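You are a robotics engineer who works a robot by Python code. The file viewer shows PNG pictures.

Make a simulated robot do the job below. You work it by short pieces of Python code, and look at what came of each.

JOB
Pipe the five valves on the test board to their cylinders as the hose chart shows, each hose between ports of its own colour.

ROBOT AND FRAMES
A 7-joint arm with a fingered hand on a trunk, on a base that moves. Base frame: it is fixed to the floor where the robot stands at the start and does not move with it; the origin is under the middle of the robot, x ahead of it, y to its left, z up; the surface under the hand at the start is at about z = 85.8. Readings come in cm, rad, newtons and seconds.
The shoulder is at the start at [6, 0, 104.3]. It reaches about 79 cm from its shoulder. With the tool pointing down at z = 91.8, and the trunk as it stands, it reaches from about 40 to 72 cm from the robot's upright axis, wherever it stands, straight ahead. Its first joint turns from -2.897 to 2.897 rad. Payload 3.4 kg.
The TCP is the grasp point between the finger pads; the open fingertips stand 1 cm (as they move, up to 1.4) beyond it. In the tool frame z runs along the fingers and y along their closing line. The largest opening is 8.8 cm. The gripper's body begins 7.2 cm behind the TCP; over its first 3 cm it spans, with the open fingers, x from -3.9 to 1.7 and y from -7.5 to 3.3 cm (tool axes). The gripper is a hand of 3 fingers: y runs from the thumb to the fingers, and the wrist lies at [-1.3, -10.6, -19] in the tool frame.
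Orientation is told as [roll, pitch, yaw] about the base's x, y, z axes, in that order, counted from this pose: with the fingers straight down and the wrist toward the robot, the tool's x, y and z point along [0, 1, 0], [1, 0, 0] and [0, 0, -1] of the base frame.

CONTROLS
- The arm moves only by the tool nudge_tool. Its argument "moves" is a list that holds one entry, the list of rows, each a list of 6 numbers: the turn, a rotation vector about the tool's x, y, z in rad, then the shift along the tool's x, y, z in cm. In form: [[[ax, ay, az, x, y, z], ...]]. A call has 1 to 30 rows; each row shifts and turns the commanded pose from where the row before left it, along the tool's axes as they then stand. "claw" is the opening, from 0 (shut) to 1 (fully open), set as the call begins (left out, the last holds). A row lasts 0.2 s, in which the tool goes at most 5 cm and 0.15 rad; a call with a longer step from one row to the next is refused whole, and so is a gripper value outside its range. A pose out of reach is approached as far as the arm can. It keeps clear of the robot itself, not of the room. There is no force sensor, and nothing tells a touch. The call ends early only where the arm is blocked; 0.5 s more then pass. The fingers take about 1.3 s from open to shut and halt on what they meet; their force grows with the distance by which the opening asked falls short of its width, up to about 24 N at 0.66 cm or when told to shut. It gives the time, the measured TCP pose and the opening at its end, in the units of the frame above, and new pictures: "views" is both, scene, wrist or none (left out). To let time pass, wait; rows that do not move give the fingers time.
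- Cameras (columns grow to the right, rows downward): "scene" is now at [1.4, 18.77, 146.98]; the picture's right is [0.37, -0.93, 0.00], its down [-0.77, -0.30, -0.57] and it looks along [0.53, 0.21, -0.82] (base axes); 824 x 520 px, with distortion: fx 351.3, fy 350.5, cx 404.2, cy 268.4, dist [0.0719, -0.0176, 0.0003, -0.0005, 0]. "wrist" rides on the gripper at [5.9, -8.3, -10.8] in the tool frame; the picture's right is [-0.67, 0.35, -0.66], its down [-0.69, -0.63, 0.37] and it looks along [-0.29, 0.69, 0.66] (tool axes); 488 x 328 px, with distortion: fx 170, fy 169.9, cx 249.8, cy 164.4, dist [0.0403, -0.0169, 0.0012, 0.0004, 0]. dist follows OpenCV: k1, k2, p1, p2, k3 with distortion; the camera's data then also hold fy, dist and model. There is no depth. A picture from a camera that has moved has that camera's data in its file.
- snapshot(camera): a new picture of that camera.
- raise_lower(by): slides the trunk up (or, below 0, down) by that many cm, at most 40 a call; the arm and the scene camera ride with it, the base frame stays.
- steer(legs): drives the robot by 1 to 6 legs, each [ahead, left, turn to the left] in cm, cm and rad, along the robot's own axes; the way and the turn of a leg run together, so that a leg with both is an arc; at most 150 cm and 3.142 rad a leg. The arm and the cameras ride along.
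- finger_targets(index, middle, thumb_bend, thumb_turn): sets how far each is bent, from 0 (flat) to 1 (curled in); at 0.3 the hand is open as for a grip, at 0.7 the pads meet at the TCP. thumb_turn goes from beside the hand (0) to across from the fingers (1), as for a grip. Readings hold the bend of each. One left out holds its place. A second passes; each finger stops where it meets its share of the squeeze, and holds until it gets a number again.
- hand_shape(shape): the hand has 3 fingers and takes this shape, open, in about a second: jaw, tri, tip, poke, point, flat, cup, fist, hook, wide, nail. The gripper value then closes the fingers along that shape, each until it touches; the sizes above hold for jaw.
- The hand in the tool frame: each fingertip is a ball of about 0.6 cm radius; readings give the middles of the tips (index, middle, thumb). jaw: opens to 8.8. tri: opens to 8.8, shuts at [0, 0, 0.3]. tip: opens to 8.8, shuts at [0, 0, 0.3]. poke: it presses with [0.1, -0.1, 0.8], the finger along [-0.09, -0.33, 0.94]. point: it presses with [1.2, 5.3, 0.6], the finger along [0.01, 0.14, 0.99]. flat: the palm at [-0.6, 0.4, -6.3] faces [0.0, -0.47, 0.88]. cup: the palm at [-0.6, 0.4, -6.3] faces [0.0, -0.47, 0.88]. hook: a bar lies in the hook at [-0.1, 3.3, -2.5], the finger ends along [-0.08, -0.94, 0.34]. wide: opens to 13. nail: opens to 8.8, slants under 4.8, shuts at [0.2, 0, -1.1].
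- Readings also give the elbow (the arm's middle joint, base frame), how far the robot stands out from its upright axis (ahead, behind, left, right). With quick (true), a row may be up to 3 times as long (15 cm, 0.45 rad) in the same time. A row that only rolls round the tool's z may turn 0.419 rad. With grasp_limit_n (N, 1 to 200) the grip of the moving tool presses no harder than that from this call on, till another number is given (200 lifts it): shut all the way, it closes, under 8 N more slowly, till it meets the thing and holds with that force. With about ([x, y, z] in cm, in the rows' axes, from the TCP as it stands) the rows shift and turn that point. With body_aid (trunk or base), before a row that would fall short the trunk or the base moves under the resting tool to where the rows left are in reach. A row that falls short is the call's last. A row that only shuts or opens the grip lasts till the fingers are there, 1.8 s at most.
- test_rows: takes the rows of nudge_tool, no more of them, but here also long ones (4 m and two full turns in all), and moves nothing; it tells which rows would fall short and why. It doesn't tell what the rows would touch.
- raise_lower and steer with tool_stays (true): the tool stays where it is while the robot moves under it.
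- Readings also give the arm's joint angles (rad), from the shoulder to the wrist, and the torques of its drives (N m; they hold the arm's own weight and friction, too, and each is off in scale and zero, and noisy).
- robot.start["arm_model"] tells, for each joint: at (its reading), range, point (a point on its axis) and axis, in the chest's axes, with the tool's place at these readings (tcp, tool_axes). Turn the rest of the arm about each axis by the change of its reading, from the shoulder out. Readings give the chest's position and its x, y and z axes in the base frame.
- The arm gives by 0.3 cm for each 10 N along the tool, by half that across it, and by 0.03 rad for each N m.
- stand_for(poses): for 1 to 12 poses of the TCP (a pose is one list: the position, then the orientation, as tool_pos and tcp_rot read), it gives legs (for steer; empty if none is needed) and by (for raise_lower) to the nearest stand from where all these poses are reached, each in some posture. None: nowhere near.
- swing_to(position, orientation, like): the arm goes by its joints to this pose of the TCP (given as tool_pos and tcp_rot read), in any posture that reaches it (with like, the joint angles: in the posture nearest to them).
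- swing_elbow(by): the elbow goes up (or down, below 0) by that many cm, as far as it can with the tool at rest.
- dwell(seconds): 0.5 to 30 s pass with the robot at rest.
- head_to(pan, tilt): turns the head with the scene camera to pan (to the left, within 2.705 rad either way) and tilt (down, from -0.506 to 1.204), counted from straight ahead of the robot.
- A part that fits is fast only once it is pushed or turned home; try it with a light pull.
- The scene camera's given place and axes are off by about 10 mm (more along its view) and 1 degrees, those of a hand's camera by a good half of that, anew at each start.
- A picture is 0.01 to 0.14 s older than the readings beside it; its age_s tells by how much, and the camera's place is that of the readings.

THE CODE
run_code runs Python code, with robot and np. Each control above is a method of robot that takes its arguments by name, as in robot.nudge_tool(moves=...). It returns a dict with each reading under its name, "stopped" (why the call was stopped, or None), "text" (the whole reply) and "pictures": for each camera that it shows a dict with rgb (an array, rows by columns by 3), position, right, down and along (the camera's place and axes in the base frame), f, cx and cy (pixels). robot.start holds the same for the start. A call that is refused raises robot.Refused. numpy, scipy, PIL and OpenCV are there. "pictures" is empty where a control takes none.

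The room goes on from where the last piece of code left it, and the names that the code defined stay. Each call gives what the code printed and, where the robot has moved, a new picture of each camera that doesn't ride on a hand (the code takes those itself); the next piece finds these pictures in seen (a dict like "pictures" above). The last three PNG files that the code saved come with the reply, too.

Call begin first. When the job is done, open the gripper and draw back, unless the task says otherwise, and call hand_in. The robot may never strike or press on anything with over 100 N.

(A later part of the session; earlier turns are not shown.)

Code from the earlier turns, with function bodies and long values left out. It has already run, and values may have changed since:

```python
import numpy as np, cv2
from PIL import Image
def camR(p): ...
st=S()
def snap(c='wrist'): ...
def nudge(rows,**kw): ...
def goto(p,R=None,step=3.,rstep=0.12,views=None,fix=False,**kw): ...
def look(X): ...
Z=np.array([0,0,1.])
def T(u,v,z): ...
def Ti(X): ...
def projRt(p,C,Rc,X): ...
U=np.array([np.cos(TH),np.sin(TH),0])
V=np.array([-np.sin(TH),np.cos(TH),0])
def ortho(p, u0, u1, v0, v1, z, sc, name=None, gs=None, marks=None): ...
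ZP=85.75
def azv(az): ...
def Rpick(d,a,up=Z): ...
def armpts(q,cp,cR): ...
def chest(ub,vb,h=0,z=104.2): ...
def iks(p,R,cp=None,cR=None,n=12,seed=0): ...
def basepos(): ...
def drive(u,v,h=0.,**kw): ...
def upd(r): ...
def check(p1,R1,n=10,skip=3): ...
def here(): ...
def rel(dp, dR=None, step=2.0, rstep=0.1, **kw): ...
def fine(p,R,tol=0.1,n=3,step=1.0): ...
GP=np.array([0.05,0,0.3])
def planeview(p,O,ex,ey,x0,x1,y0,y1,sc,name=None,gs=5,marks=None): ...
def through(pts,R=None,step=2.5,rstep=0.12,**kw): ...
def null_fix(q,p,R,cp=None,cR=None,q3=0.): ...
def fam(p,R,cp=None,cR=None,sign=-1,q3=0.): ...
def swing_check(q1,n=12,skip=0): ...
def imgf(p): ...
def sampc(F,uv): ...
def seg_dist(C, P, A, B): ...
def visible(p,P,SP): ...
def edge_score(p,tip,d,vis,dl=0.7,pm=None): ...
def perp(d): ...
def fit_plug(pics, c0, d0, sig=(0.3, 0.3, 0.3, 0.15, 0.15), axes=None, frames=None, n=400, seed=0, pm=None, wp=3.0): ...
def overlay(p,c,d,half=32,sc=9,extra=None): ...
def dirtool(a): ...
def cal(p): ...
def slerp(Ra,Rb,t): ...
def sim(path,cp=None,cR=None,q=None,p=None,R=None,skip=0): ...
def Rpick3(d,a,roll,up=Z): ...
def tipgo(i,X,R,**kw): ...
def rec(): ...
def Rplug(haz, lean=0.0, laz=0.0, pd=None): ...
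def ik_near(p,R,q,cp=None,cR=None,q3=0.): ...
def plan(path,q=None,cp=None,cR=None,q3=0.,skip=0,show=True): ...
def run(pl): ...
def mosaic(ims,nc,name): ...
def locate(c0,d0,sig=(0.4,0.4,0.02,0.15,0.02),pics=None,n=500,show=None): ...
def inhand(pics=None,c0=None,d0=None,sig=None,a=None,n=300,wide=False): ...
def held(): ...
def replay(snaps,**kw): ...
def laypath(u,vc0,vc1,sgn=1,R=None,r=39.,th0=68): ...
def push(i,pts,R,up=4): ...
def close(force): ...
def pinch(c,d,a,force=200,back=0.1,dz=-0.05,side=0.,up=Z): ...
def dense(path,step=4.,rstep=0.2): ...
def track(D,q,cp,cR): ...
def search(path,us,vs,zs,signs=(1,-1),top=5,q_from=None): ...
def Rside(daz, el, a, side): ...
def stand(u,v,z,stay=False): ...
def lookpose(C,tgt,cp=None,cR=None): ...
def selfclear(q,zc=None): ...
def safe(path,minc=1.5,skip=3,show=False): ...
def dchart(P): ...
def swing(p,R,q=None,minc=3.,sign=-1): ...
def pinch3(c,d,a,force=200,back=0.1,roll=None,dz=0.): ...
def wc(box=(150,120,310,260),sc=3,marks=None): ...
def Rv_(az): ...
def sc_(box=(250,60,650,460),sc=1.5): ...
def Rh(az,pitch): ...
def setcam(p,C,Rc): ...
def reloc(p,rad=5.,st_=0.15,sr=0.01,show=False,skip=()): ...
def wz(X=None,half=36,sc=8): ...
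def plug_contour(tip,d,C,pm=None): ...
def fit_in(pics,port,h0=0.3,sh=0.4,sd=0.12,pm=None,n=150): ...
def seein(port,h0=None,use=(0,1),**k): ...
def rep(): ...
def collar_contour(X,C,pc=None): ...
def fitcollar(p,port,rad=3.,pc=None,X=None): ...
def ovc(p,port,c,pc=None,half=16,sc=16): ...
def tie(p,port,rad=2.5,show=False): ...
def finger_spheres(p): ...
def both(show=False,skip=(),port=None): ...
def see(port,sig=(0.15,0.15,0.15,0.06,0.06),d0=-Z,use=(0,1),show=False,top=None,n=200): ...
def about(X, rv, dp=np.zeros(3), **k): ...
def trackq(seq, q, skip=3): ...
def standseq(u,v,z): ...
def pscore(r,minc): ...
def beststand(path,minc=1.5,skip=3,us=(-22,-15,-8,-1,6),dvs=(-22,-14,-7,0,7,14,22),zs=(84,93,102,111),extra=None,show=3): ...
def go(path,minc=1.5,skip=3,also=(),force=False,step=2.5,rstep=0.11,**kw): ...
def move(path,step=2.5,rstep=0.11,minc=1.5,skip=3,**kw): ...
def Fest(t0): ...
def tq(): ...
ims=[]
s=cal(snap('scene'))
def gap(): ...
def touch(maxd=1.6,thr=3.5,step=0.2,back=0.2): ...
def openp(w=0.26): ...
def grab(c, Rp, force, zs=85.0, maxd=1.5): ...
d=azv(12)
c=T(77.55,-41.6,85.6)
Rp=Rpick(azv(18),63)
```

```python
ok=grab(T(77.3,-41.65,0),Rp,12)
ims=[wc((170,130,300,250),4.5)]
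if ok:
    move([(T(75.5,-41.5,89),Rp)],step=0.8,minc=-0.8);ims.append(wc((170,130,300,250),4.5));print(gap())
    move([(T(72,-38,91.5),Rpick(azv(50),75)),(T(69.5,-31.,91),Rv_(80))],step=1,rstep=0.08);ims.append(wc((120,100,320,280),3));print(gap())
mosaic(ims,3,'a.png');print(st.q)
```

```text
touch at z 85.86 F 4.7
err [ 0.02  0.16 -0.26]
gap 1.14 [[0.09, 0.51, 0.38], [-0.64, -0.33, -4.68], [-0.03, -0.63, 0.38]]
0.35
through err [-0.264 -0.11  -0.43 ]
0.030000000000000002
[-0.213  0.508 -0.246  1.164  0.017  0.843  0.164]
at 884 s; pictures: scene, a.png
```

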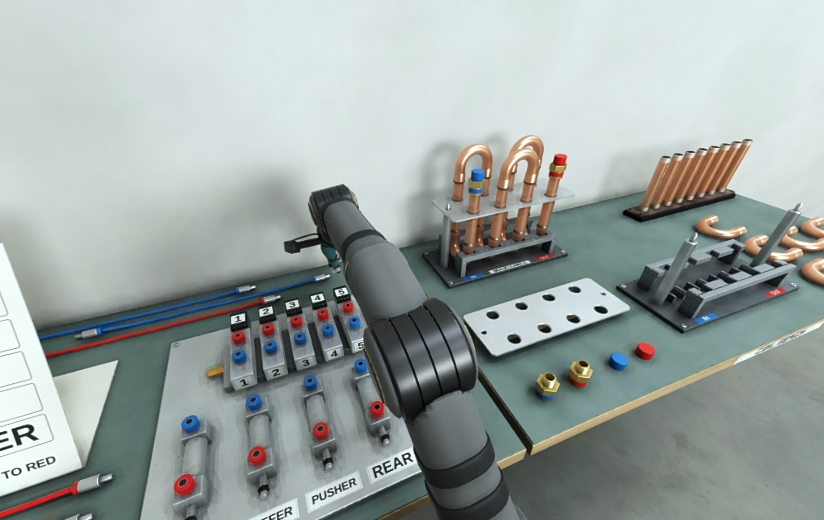

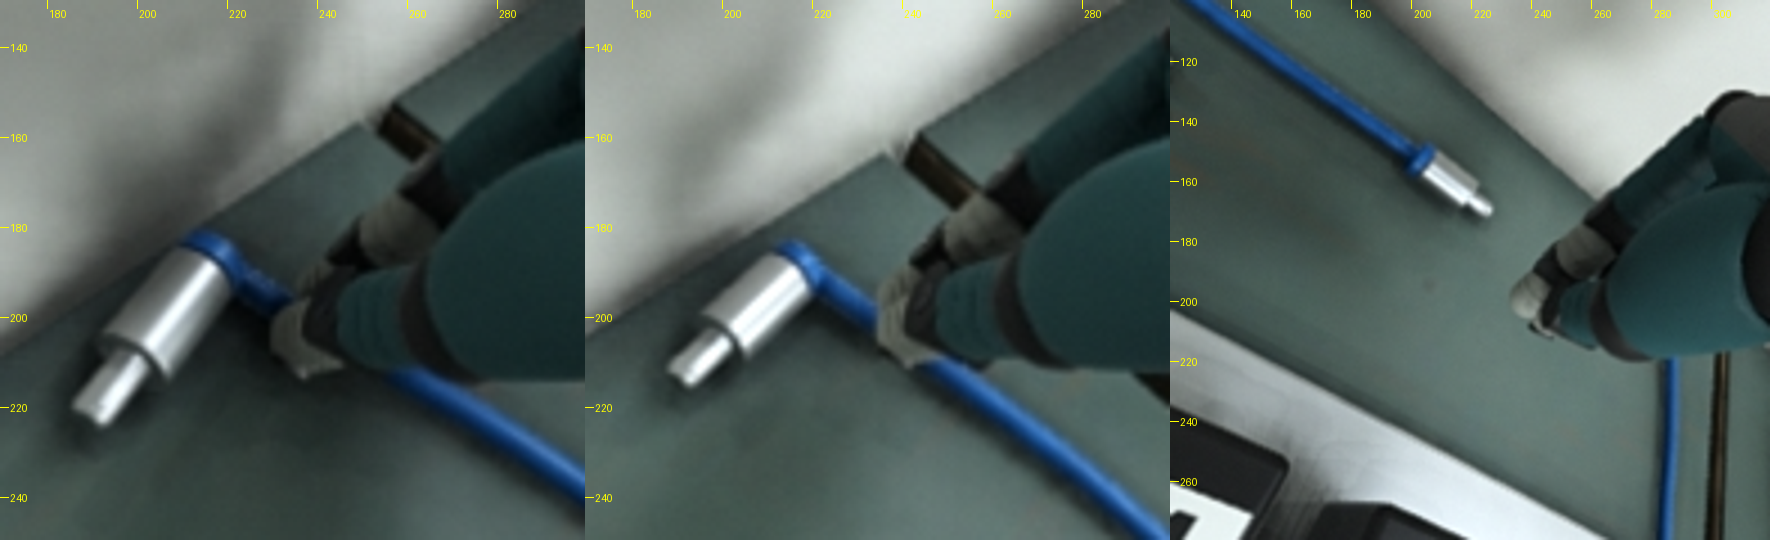

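```python
print(st.r['shape'],st.r['bend'],st.r['fingertips'],st.r['width'])
ims=[wc((200,140,310,240),5.5)]
openp(0.3);print(st.r['shape'],st.r['bend'],st.r['fingertips'],st.r['width']);ims.append(wc((200,140,310,240),5.5))
close(12);print(st.r['shape'],st.r['bend'],st.r['fingertips'],st.r['width']);ims.append(wc((200,140,310,240),5.5))
openp(0.3);close(200);print(st.r['shape'],st.r['bend'],st.r['fingertips'],st.r['width']);ims.append(wc((200,140,310,240),5.5))
mosaic(ims,2,'a.png')
```

```text
tip [0.71, 0.93, 0.7, 1.0] [[0.17, -0.02, 0.15], [-0.7, -0.3, -4.0], [-0.58, -0.05, 0.16]] 0.02
tip [0.58, 0.93, 0.59, 1.0] [[-0.06, 1.85, 0.26], [-0.7, -0.3, -4.0], [0.04, -1.89, 0.34]] 2.44
tip [0.7, 0.99, 0.7, 1.0] [[0.19, 0.11, 0.29], [-0.76, -0.29, -4.73], [-0.22, -0.39, 0.2]] 0.02
tip [0.72, 0.93, 0.7, 1.0] [[0.31, -0.41, 0.05], [-0.78, -0.3, -4.03], [-0.63, 0.05, 0.04]] 0.0
at 899 s; pictures: scene, a.png
```

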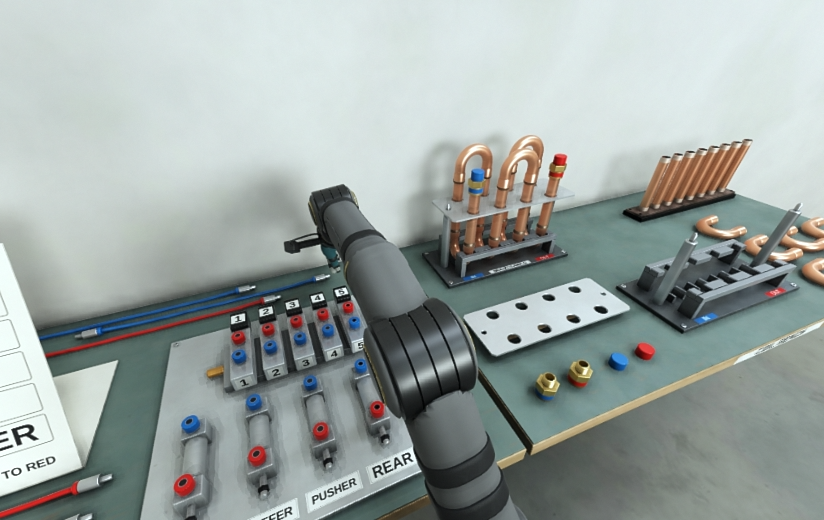

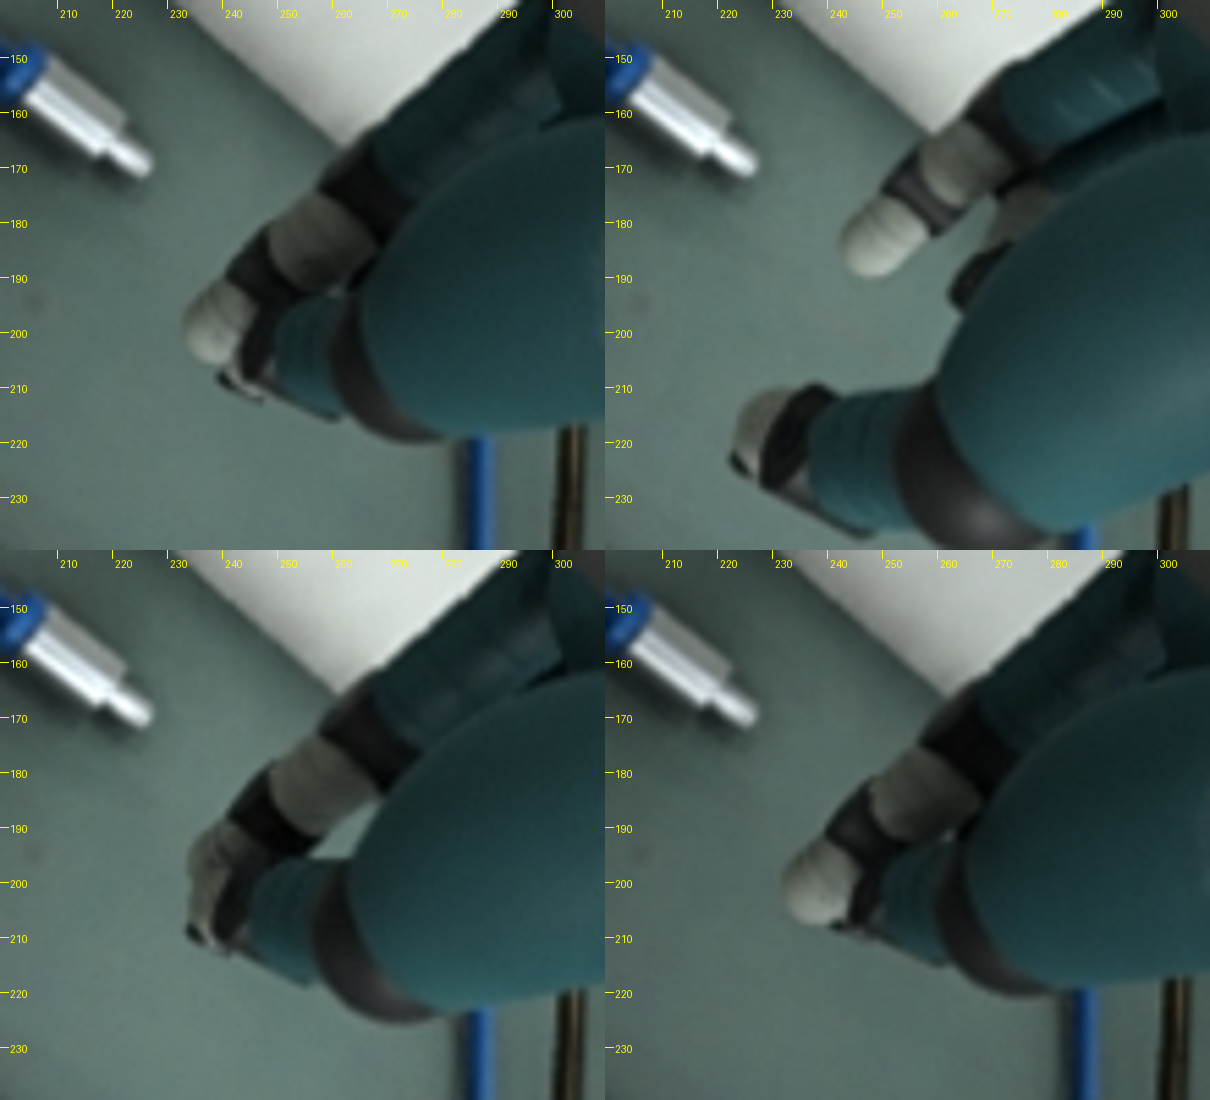

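```python
def grab(c,Rp,force,zs=85.,maxd=1.5,back=0.0,thr=3.):
    X=np.array([c[0],c[1],zs+0.6]);goto(X+Z*2.5-Rp@GP,Rp,step=1.5);fine(X+Z*1.1-Rp@GP,Rp,tol=0.1,n=3)
    touch(maxd,thr=thr,back=back);z=(st.fp+st.fR@GP)[2];e=X-(st.fp+st.fR@GP);print('err',Ti(e).round(2))
    if z>zs+1.05: print('BLOCKED');return False
    g=close(force);print('gap %.2f'%g,st.r['fingertips']);return g>1.2
def touch(maxd=1.6,thr=3.5,step=0.2,back=0.2):
    rel(-Z*step,step=step);t0=tq();d=step
    while d<maxd:
        rel(-Z*step,step=step);d+=step;F=Fest(t0)[2]
        if F>thr:
            if back: rel(Z*back,step=back)
            here();print('touch at z %.2f F %.1f'%((st.fp+st.fR@GP)[2],F));return True
    here();print('no touch; z %.2f'%(st.fp+st.fR@GP)[2]);return False
def close(force):
    nudge([[0]*6],claw=0.0,grasp_limit_n=force);g0=gap()
    for i in range(8):
        upd(robot.dwell(seconds=0.6));g=gap()
        if abs(g-g0)<0.12 and g<2.5: break
        g0=g
    return g
openp(0.2);Rp=Rpick(azv(16),67)
move([(T(72,-39,92),Rpick(azv(40),70)),(T(77.3,-41.65,88.5)-Rp@GP,Rp)],minc=0.2)
here();mosaic([ortho(st.wp,70,82,-47,-35,85.6,50,marks=[T(77.3,-41.65,85.6)]),wc((100,60,340,260),3)],2,'a.png');print(st.q)
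```

```text
through err [0.469 0.498 0.133]
[-0.213  0.946 -0.632  0.684  0.007  1.007  1.354]
at 906 s; pictures: scene, a.png
```

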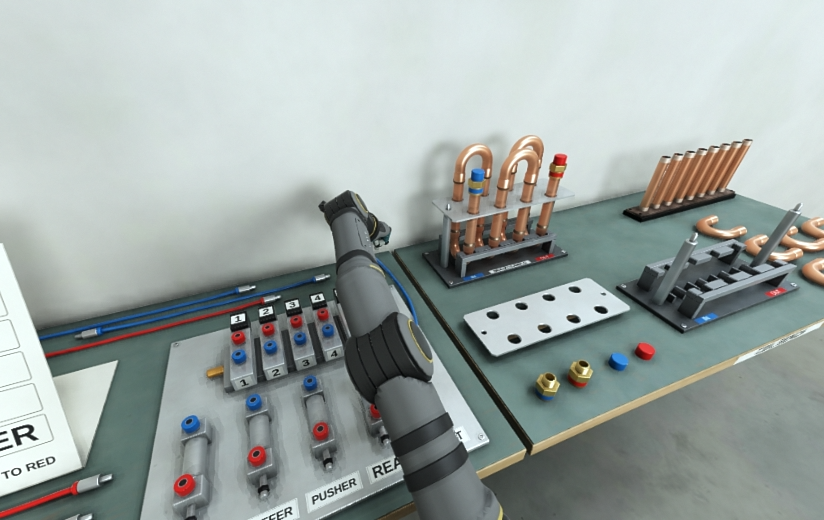

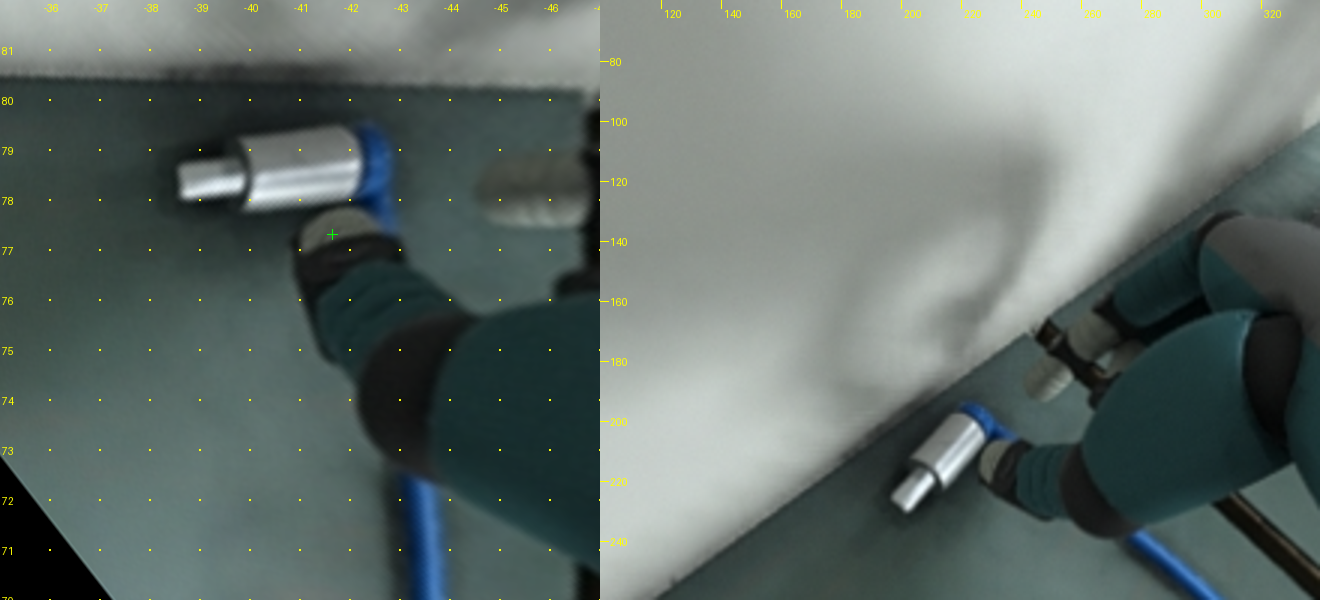

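```python
Rp=Rpick(azv(9),68)
ok=grab(T(76.85,-42.75,0),Rp,6)
ims=[wc((170,130,300,250),4.5)]
if ok:
    rel(Z*1.0,step=0.4);ims.append(wc((170,130,300,250),4.5));print(st.r['fingertips'])
    rel(T(-1,0,2),step=0.6);ims.append(wc((170,130,300,250),4.5));print(st.r['fingertips'])
mosaic(ims,3,'a.png');print(st.q)
```

```text
touch at z 85.74 F 7.8
err [ 0.17 -0.   -0.14]
gap 1.37 [[0.06, 0.52, 0.4], [-0.75, -0.29, -4.68], [0.05, -0.85, 0.38]]
[[0.11, 0.45, 0.3], [-0.85, -0.34, -4.59], [0.05, -0.85, 0.38]]
[[0.11, 0.45, 0.3], [-0.76, -0.28, -4.5], [0.05, -0.85, 0.38]]
[-0.227  0.958 -0.672  0.658 -0.014  1.122  1.47 ]
at 918 s; pictures: scene, a.png
```

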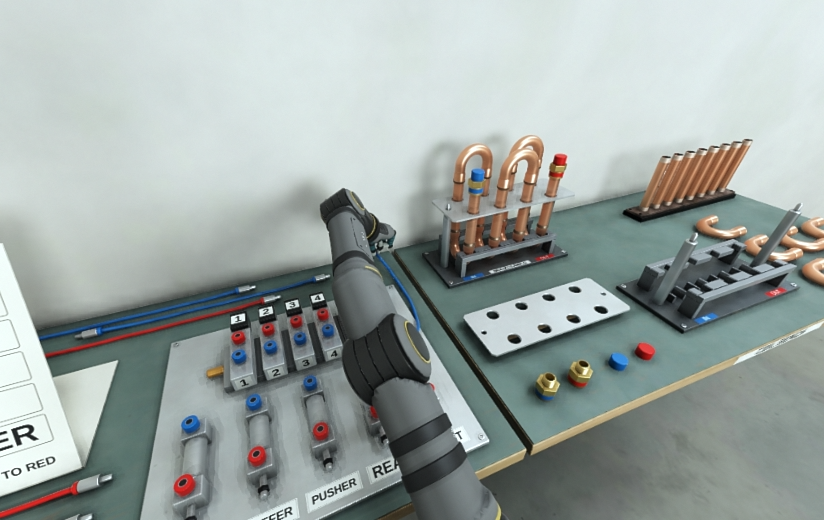

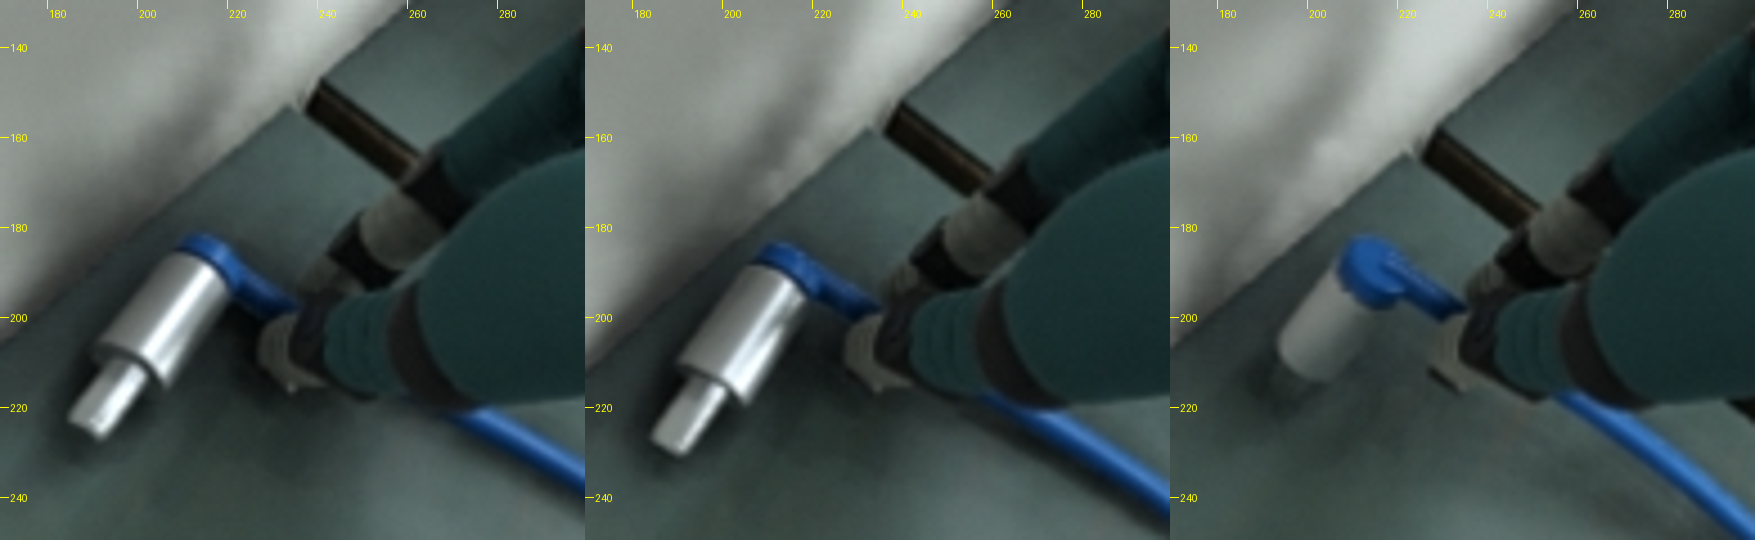

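```python
ims=[]
move([(T(72.5,-38,90.5),Rpick(azv(45),78))],step=0.8,rstep=0.06,minc=0.5);ims.append(wc((120,100,320,280),3));print(gap())
move([(T(70,-28.5,90.5),Rv_(78))],step=0.8,rstep=0.06,minc=0.5);ims.append(wc((120,100,320,280),3));print(gap())
s=cal(snap('scene'));ims.append(ortho(s,40,82,-54,-16,86,14))
mosaic(ims,3,'a.png');print(st.q)
```

```text
1.3
1.3
[-0.293  0.527 -0.272  1.166 -0.045  0.829  0.291]
at 927 s; pictures: scene, a.png
```

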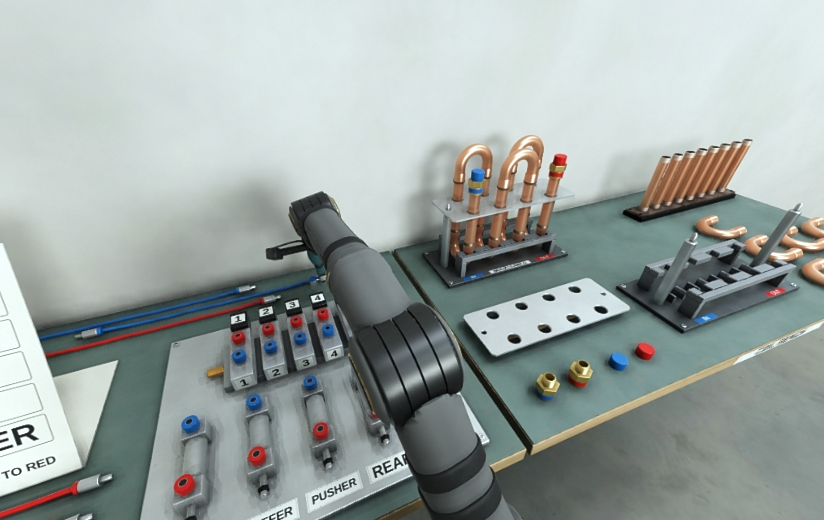

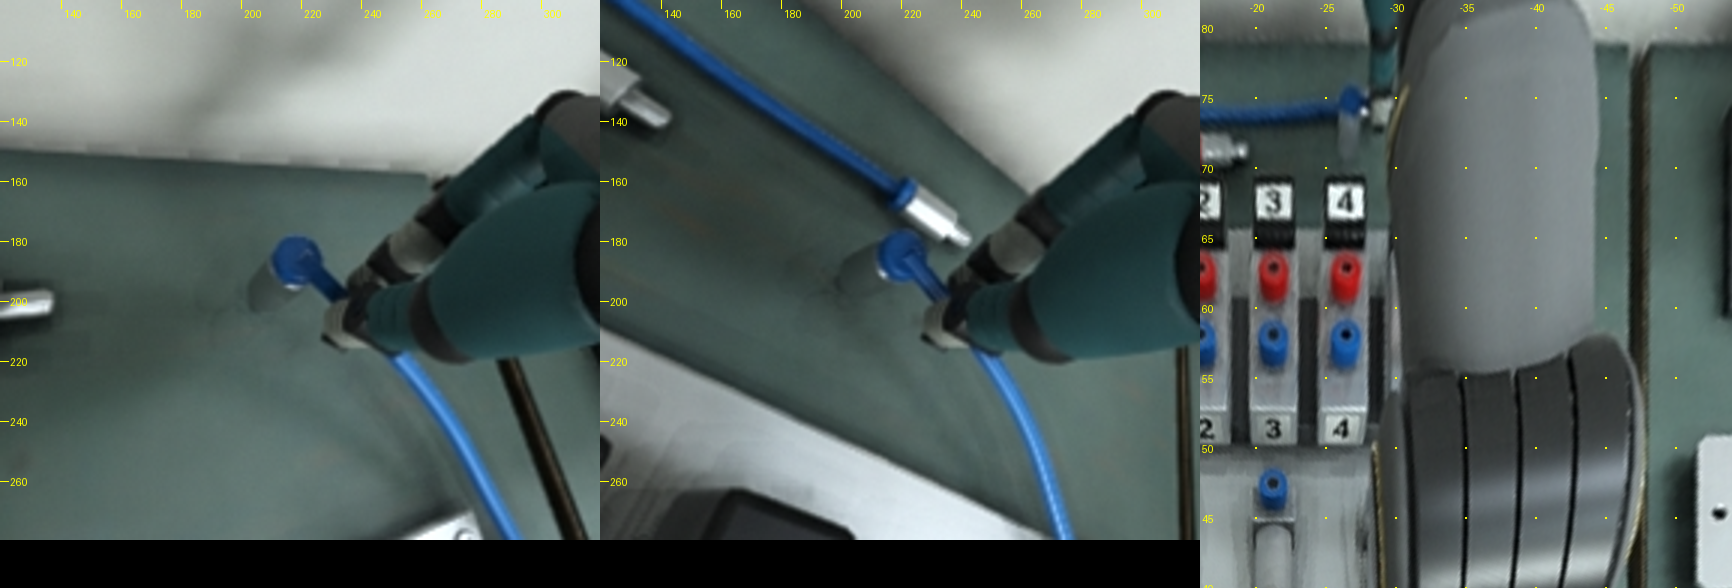

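```python
R=st.R.copy();p0=T(70.2,-28.5,85.3);x=azv(85)
path=[(p0+Z*3.7,R)]+[(p0-x*(3.8*np.sin(t)+0.2*t)+Z*(0.7+3.0*np.cos(t)),R) for t in np.radians([25,50,70,88])]
move(path,step=0.5,minc=-0.5);ims=[wc((140,120,300,260),4)]
openp(0.2);rel(Z*4,step=1);rel(-x*4,step=1);here();ims.append(ortho(st.wp,62,80,-42,-22,85.6,45))
mosaic(ims,2,'a.png')
```

```text
at 935 s; pictures: scene, a.png
```

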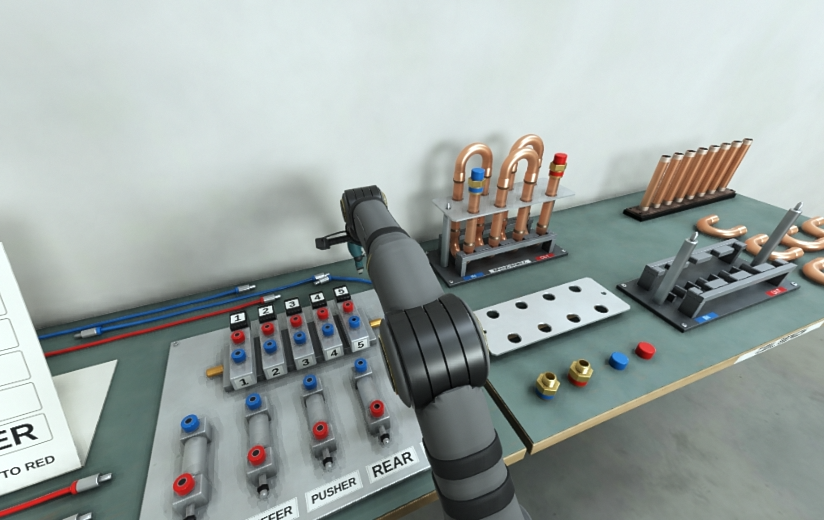

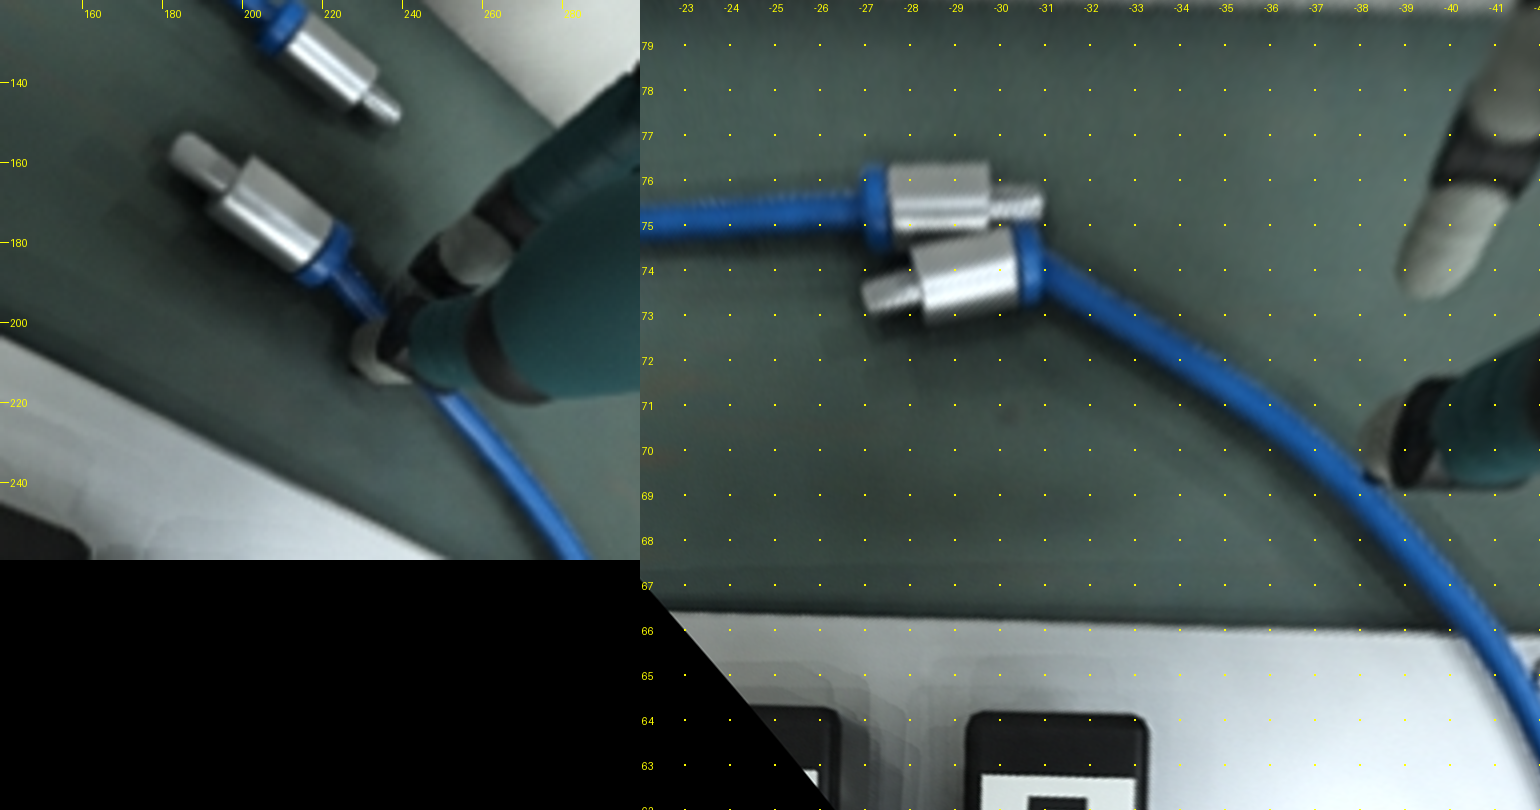

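```python
move([(T(66,-34,104),Rv_(85)),(T(50,-25,106),Rv_(90))])
stand(-4,-25,100,stay=True);move([(T(36,-20,104),Rv_(90))])
drive(-14,44)
s=cal(look(T(36,36,85)));print(Ti(st.p),st.q)
ortho(s,24,50,0,64,85.6,28,'a.png')
```

```text
through err [-0.23  -0.691  0.1  ]
base [ -3.71  -24.772   0.01 ]
through err [-0.092 -0.73   0.04 ]
base [-14.491  45.282   0.011]
[ 25.708  50.141 103.91 ] [-0.232 -0.415 -0.084  2.155 -0.14   0.761  0.18 ]
at 953 s; pictures: scene, a.png
```

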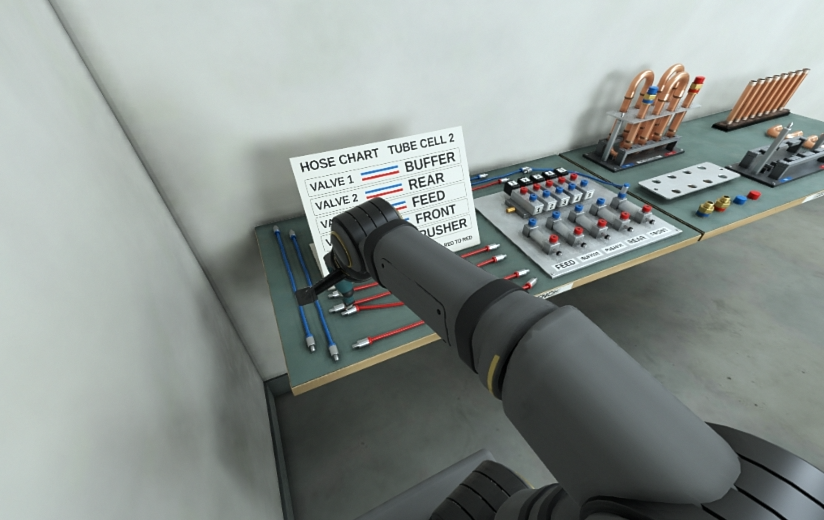

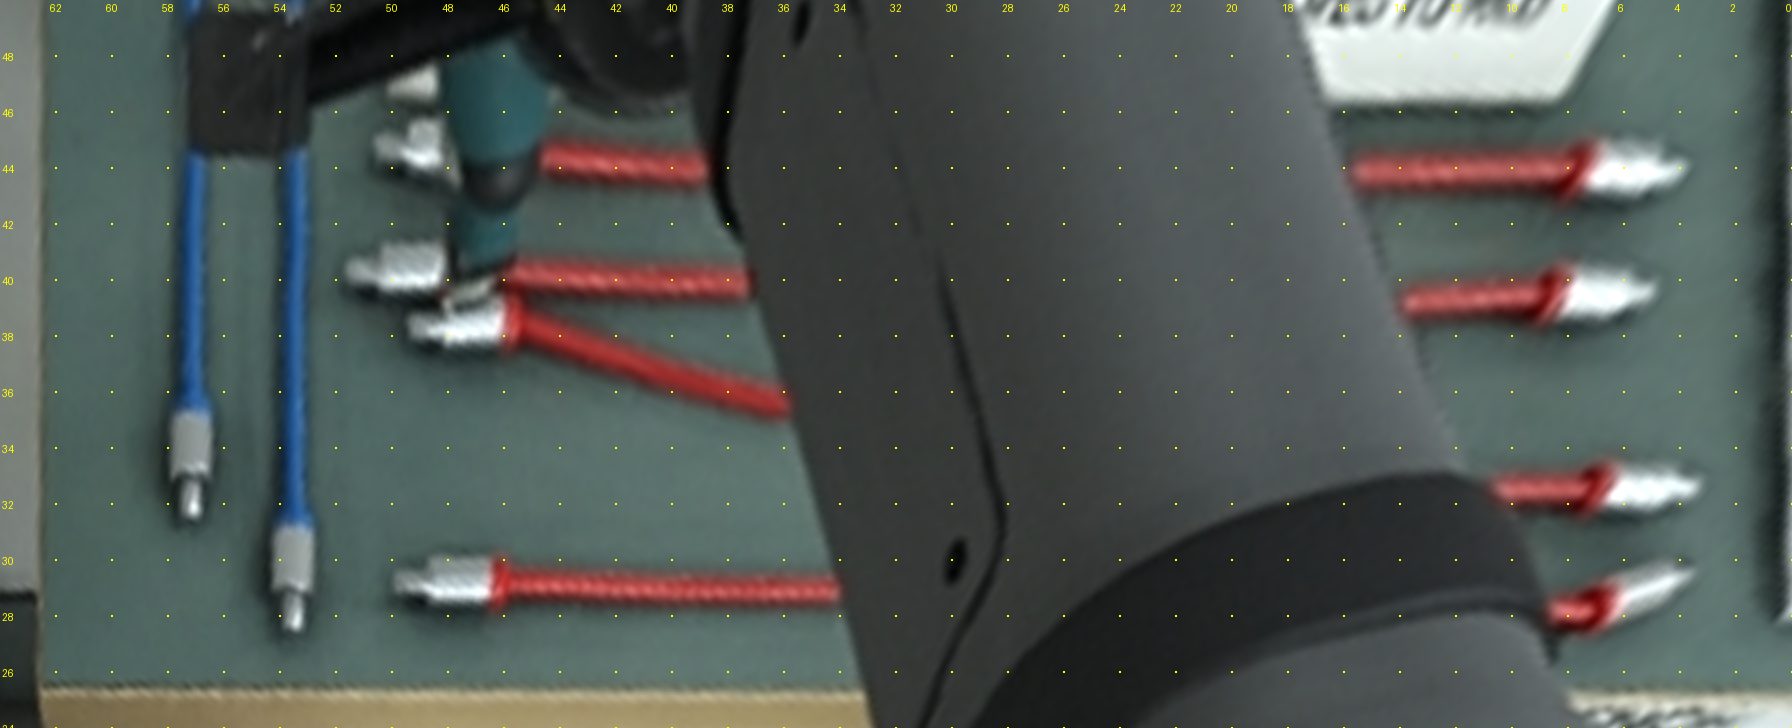

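```python
c0=T(29.1,47.5,ZP);d0=V
go([(T(29,42,91),Rv_(90))],also=[(T(29.1,46.7,86.1),Rv_(90)),(T(32,46,95),Rh(90,30))],minc=-0.3)
here();c,d=locate(c0,d0);mosaic([overlay(st.wp,c,d),ortho(st.wp,24,36,40,54,ZP,45)],2,'a.png');print(st.q)
```

```text
1.91 (-22, 39.0, 84) 0.55 0.67 (4.1, 'table', 3) [-0.32  0.23  0.09  1.33 -0.74  1.17  0.38]
base [-22.11   39.148   0.015]
plug [29.4  47.5  85.76] az 88 el -1 sc 6.9
[-0.091 -0.016 -0.066  1.702  0.009  0.806 -0.014]
at 962 s; pictures: scene, a.png
```

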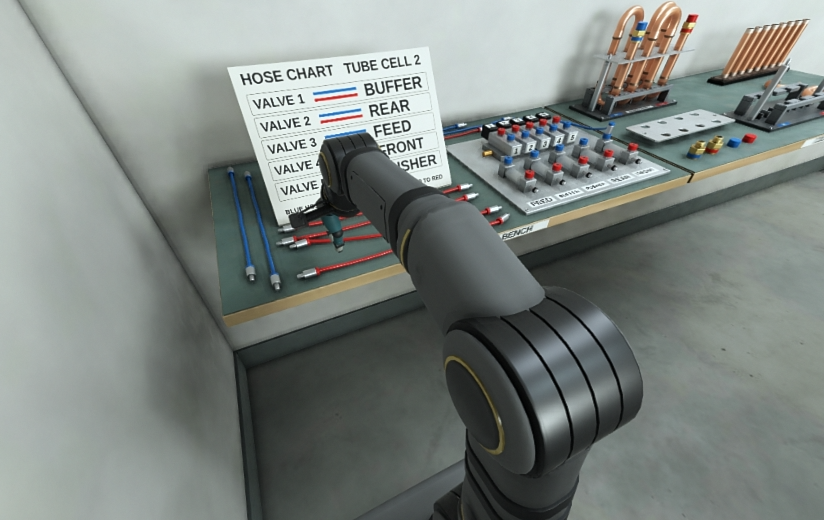

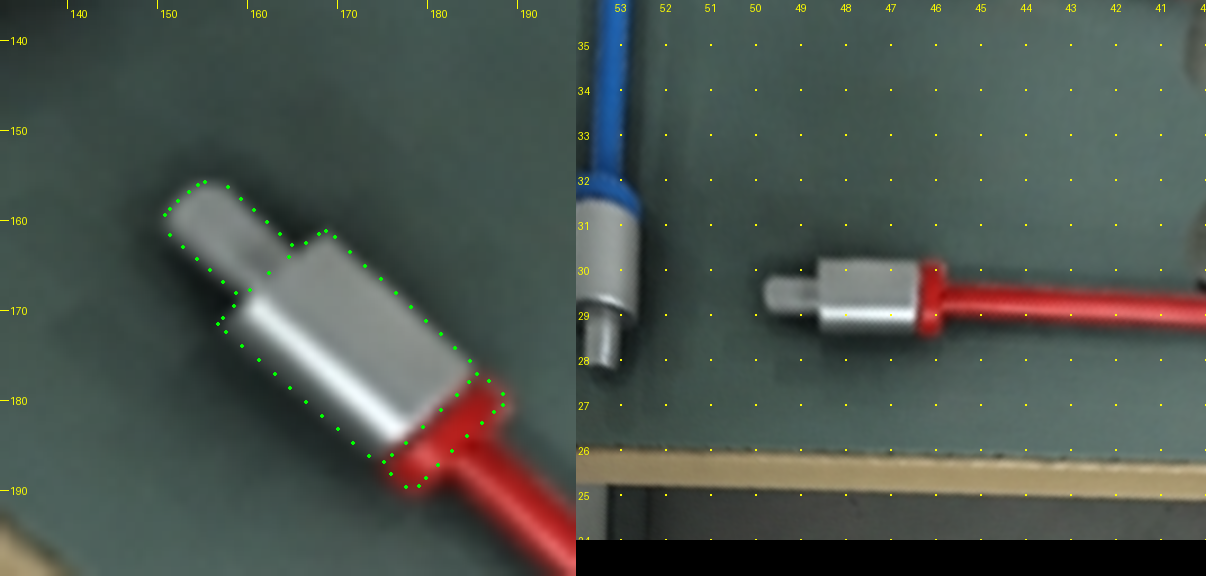

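```python
openp(0.27);Rp=Rpick(d*[1,1,0],90)
ok=grab(c-0.75*d,Rp,2,back=0.15)
ims=[wc((190,150,280,240),6)]
if ok:
    for dz in (1.5,1.5,2):
        rel(Z*dz+U*0.5,step=0.5);upd(robot.dwell(seconds=0.6));ims.append(wc((190,150,280,240),6));print(st.r['fingertips'])
mosaic(ims,2,'a.png')
```

```text
goto err [-0.26  -0.186 -0.03 ] [-0.005  0.006 -0.006]
touch at z 85.70 F 7.7
err [-0.1   0.12 -0.1 ]
gap 2.38 [[0.01, 1.08, 0.46], [-0.78, -0.24, -4.21], [0.04, -1.3, 0.34]]
[[0.01, 1.08, 0.46], [-0.78, -0.24, -4.21], [0.02, -1.13, 0.32]]
[[0.01, 1.08, 0.46], [-0.78, -0.24, -4.21], [0.02, -1.13, 0.32]]
[[0.01, 1.08, 0.46], [-0.78, -0.24, -4.21], [0.02, -1.13, 0.32]]
at 981 s; pictures: scene, a.png
```

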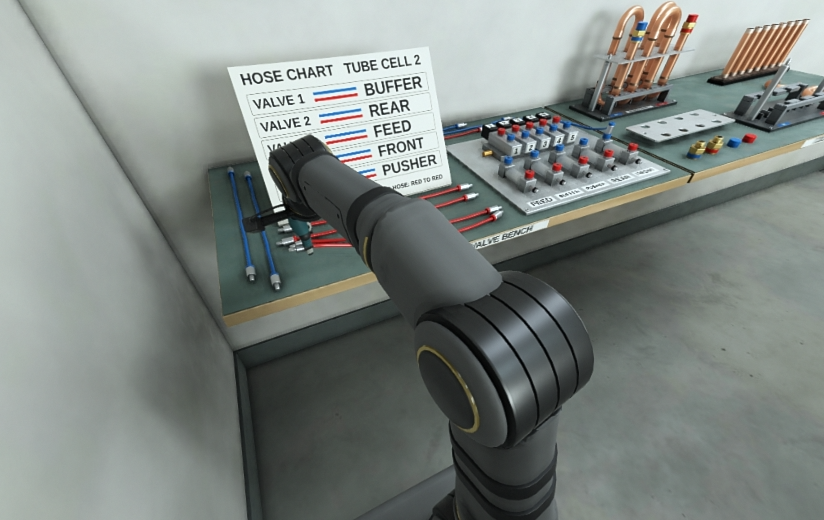

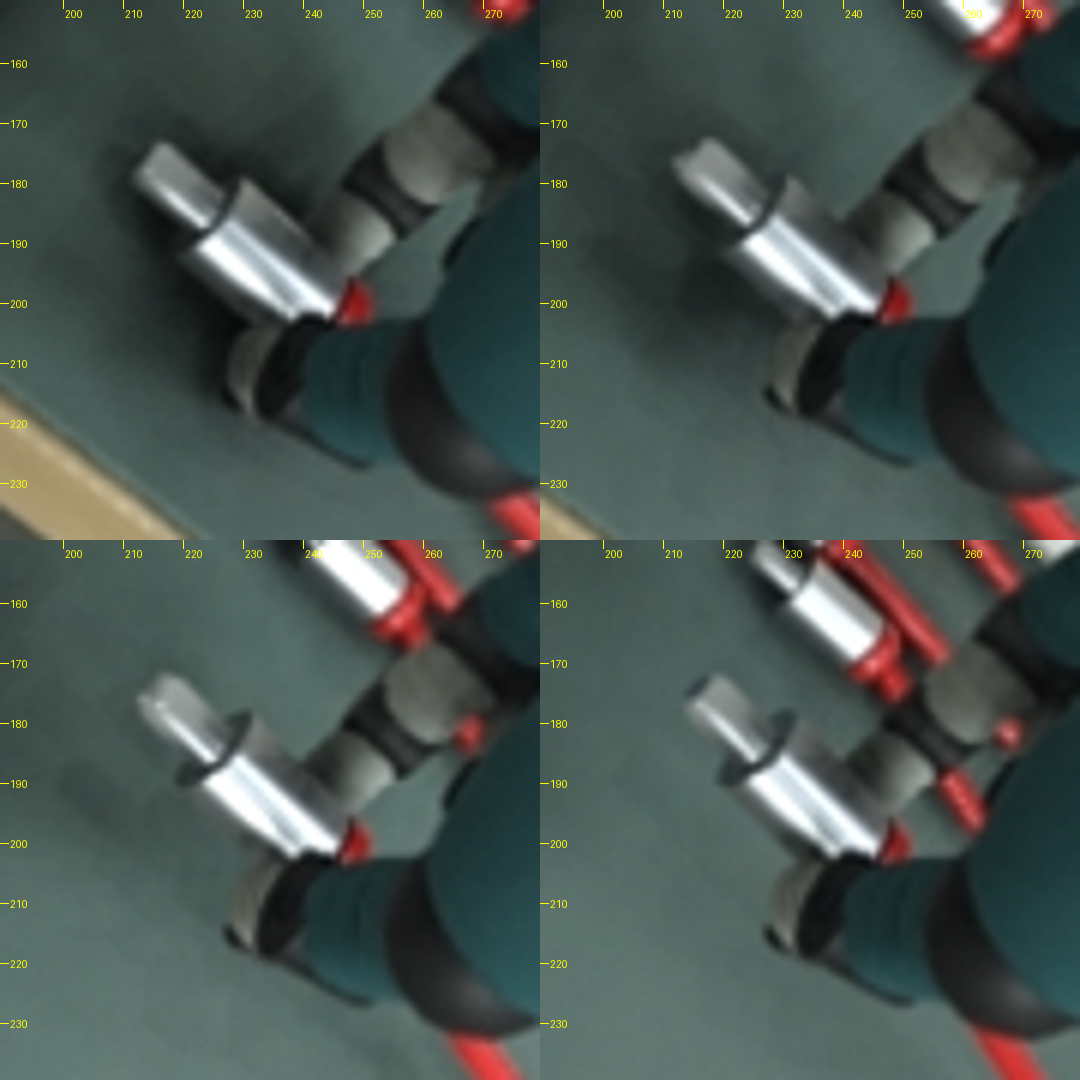

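```python
nudge([[0]*6],claw=0.0,grasp_limit_n=200)
move([(T(32,46,93),st.R)],step=0.8,minc=0.5)
stand(-16,18,84,stay=True);look(T(32,36,92));print(st.q)
def side(u=32,v0=2,v1=56,sc=16):
    s=cal(snap('scene'));st.sp=s
    vs=v1-(np.arange(int((v1-v0)*sc))+.5)/sc;zs=108-(np.arange(int(26*sc))+.5)/sc
    X=(u*U+vs[None,:,None]*V+zs[:,None,None]*Z).reshape(-1,3);uv=projRt(s,s['position'],camR(s),X).reshape(len(zs),len(vs),2).astype(np.float32)
    return Image.fromarray(cv2.remap(s['rgb'],uv[...,0],uv[...,1],cv2.INTER_CUBIC))
ims=[side(),wc((170,130,330,300),2.45)]
move([(T(32,46,93),Rh(90,30))],step=0.8,rstep=0.06,minc=0.5);ims+=[side(),wc((170,130,330,300),2.45)]
mosaic(ims,2,'a.png');print(st.r['fingertips'])
```

```text
base [-15.27   17.641  -0.002]
[-0.567  0.276  0.202  1.29  -0.541  1.134  0.869]
[[0.12, 0.77, 0.22], [-0.65, 0.01, -4.86], [1.11, -0.9, 0.2]]
at 994 s; pictures: scene, a.png
```

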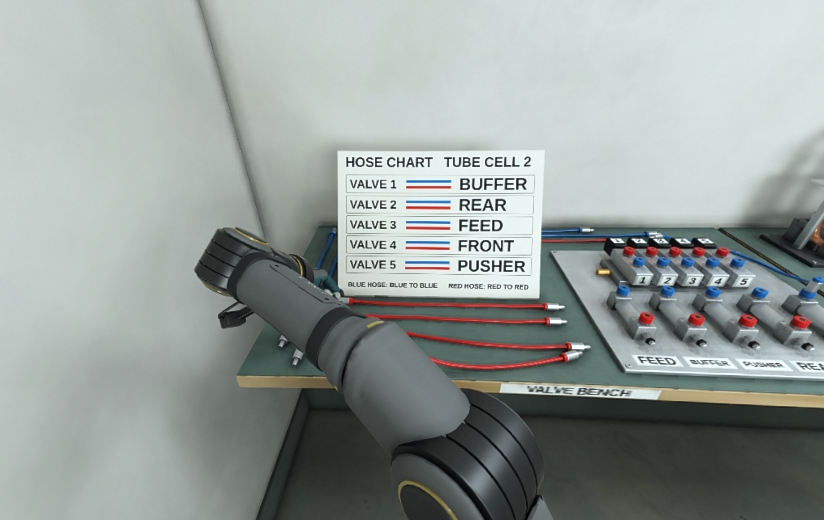

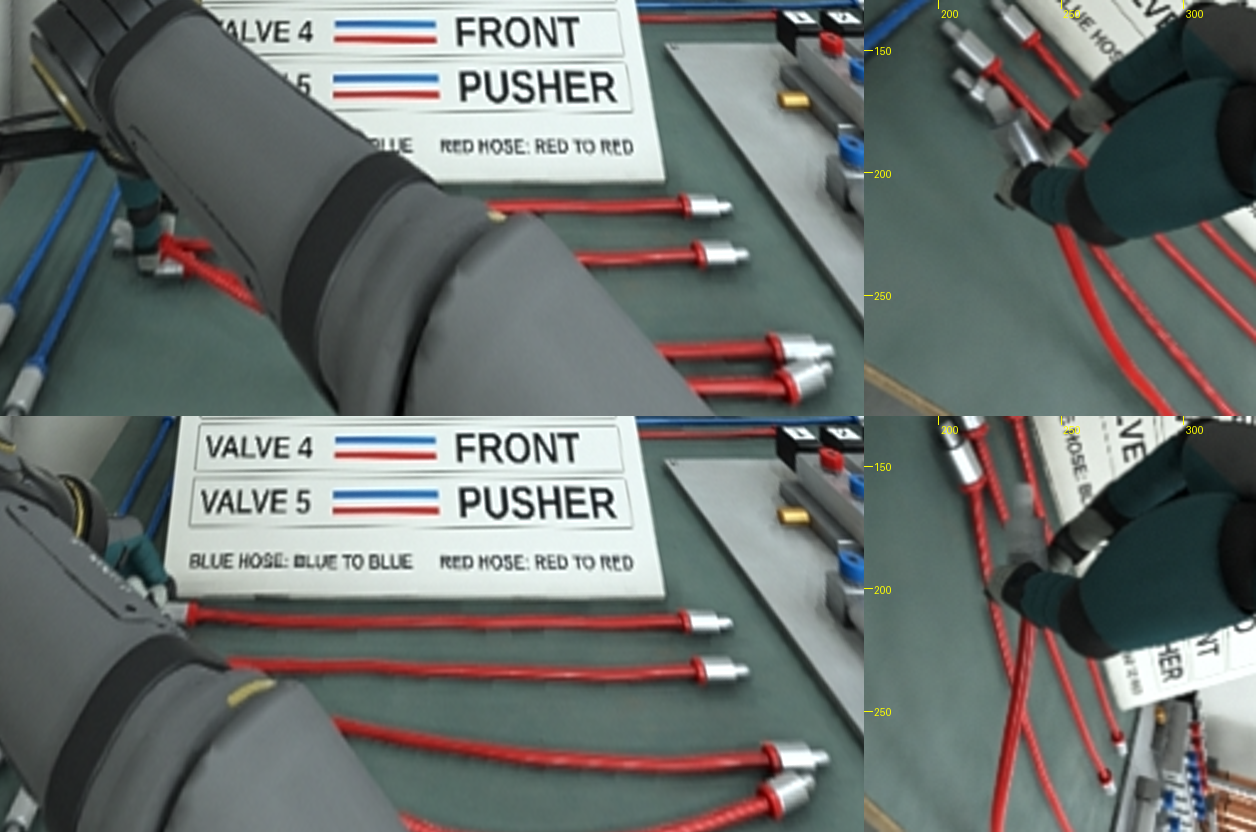

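```python
nudge([[0]*6],claw=0.0,grasp_limit_n=10)
move([(T(31.5,46.3,90),Rh(90,10)),(T(31,46.5,86.7),Rv_(90))],step=0.8,rstep=0.06,minc=0.0);print(st.r['fingertips'])
openp(0.3);rel(Z*4.5,step=1);rel(-V*4,step=1);here()
mosaic([ortho(st.wp,24,44,36,56,ZP,36),side()],2,'a.png')
```

```text
through err [-0.381 -0.134 -0.03 ]
goto err [ 0.279 -0.044 -0.14 ] [-0.002  0.004 -0.003]
[[0.19, 0.9, 0.31], [-0.65, 0.01, -4.86], [0.2, -1.12, 0.41]]
at 1004 s; pictures: scene, a.png
```

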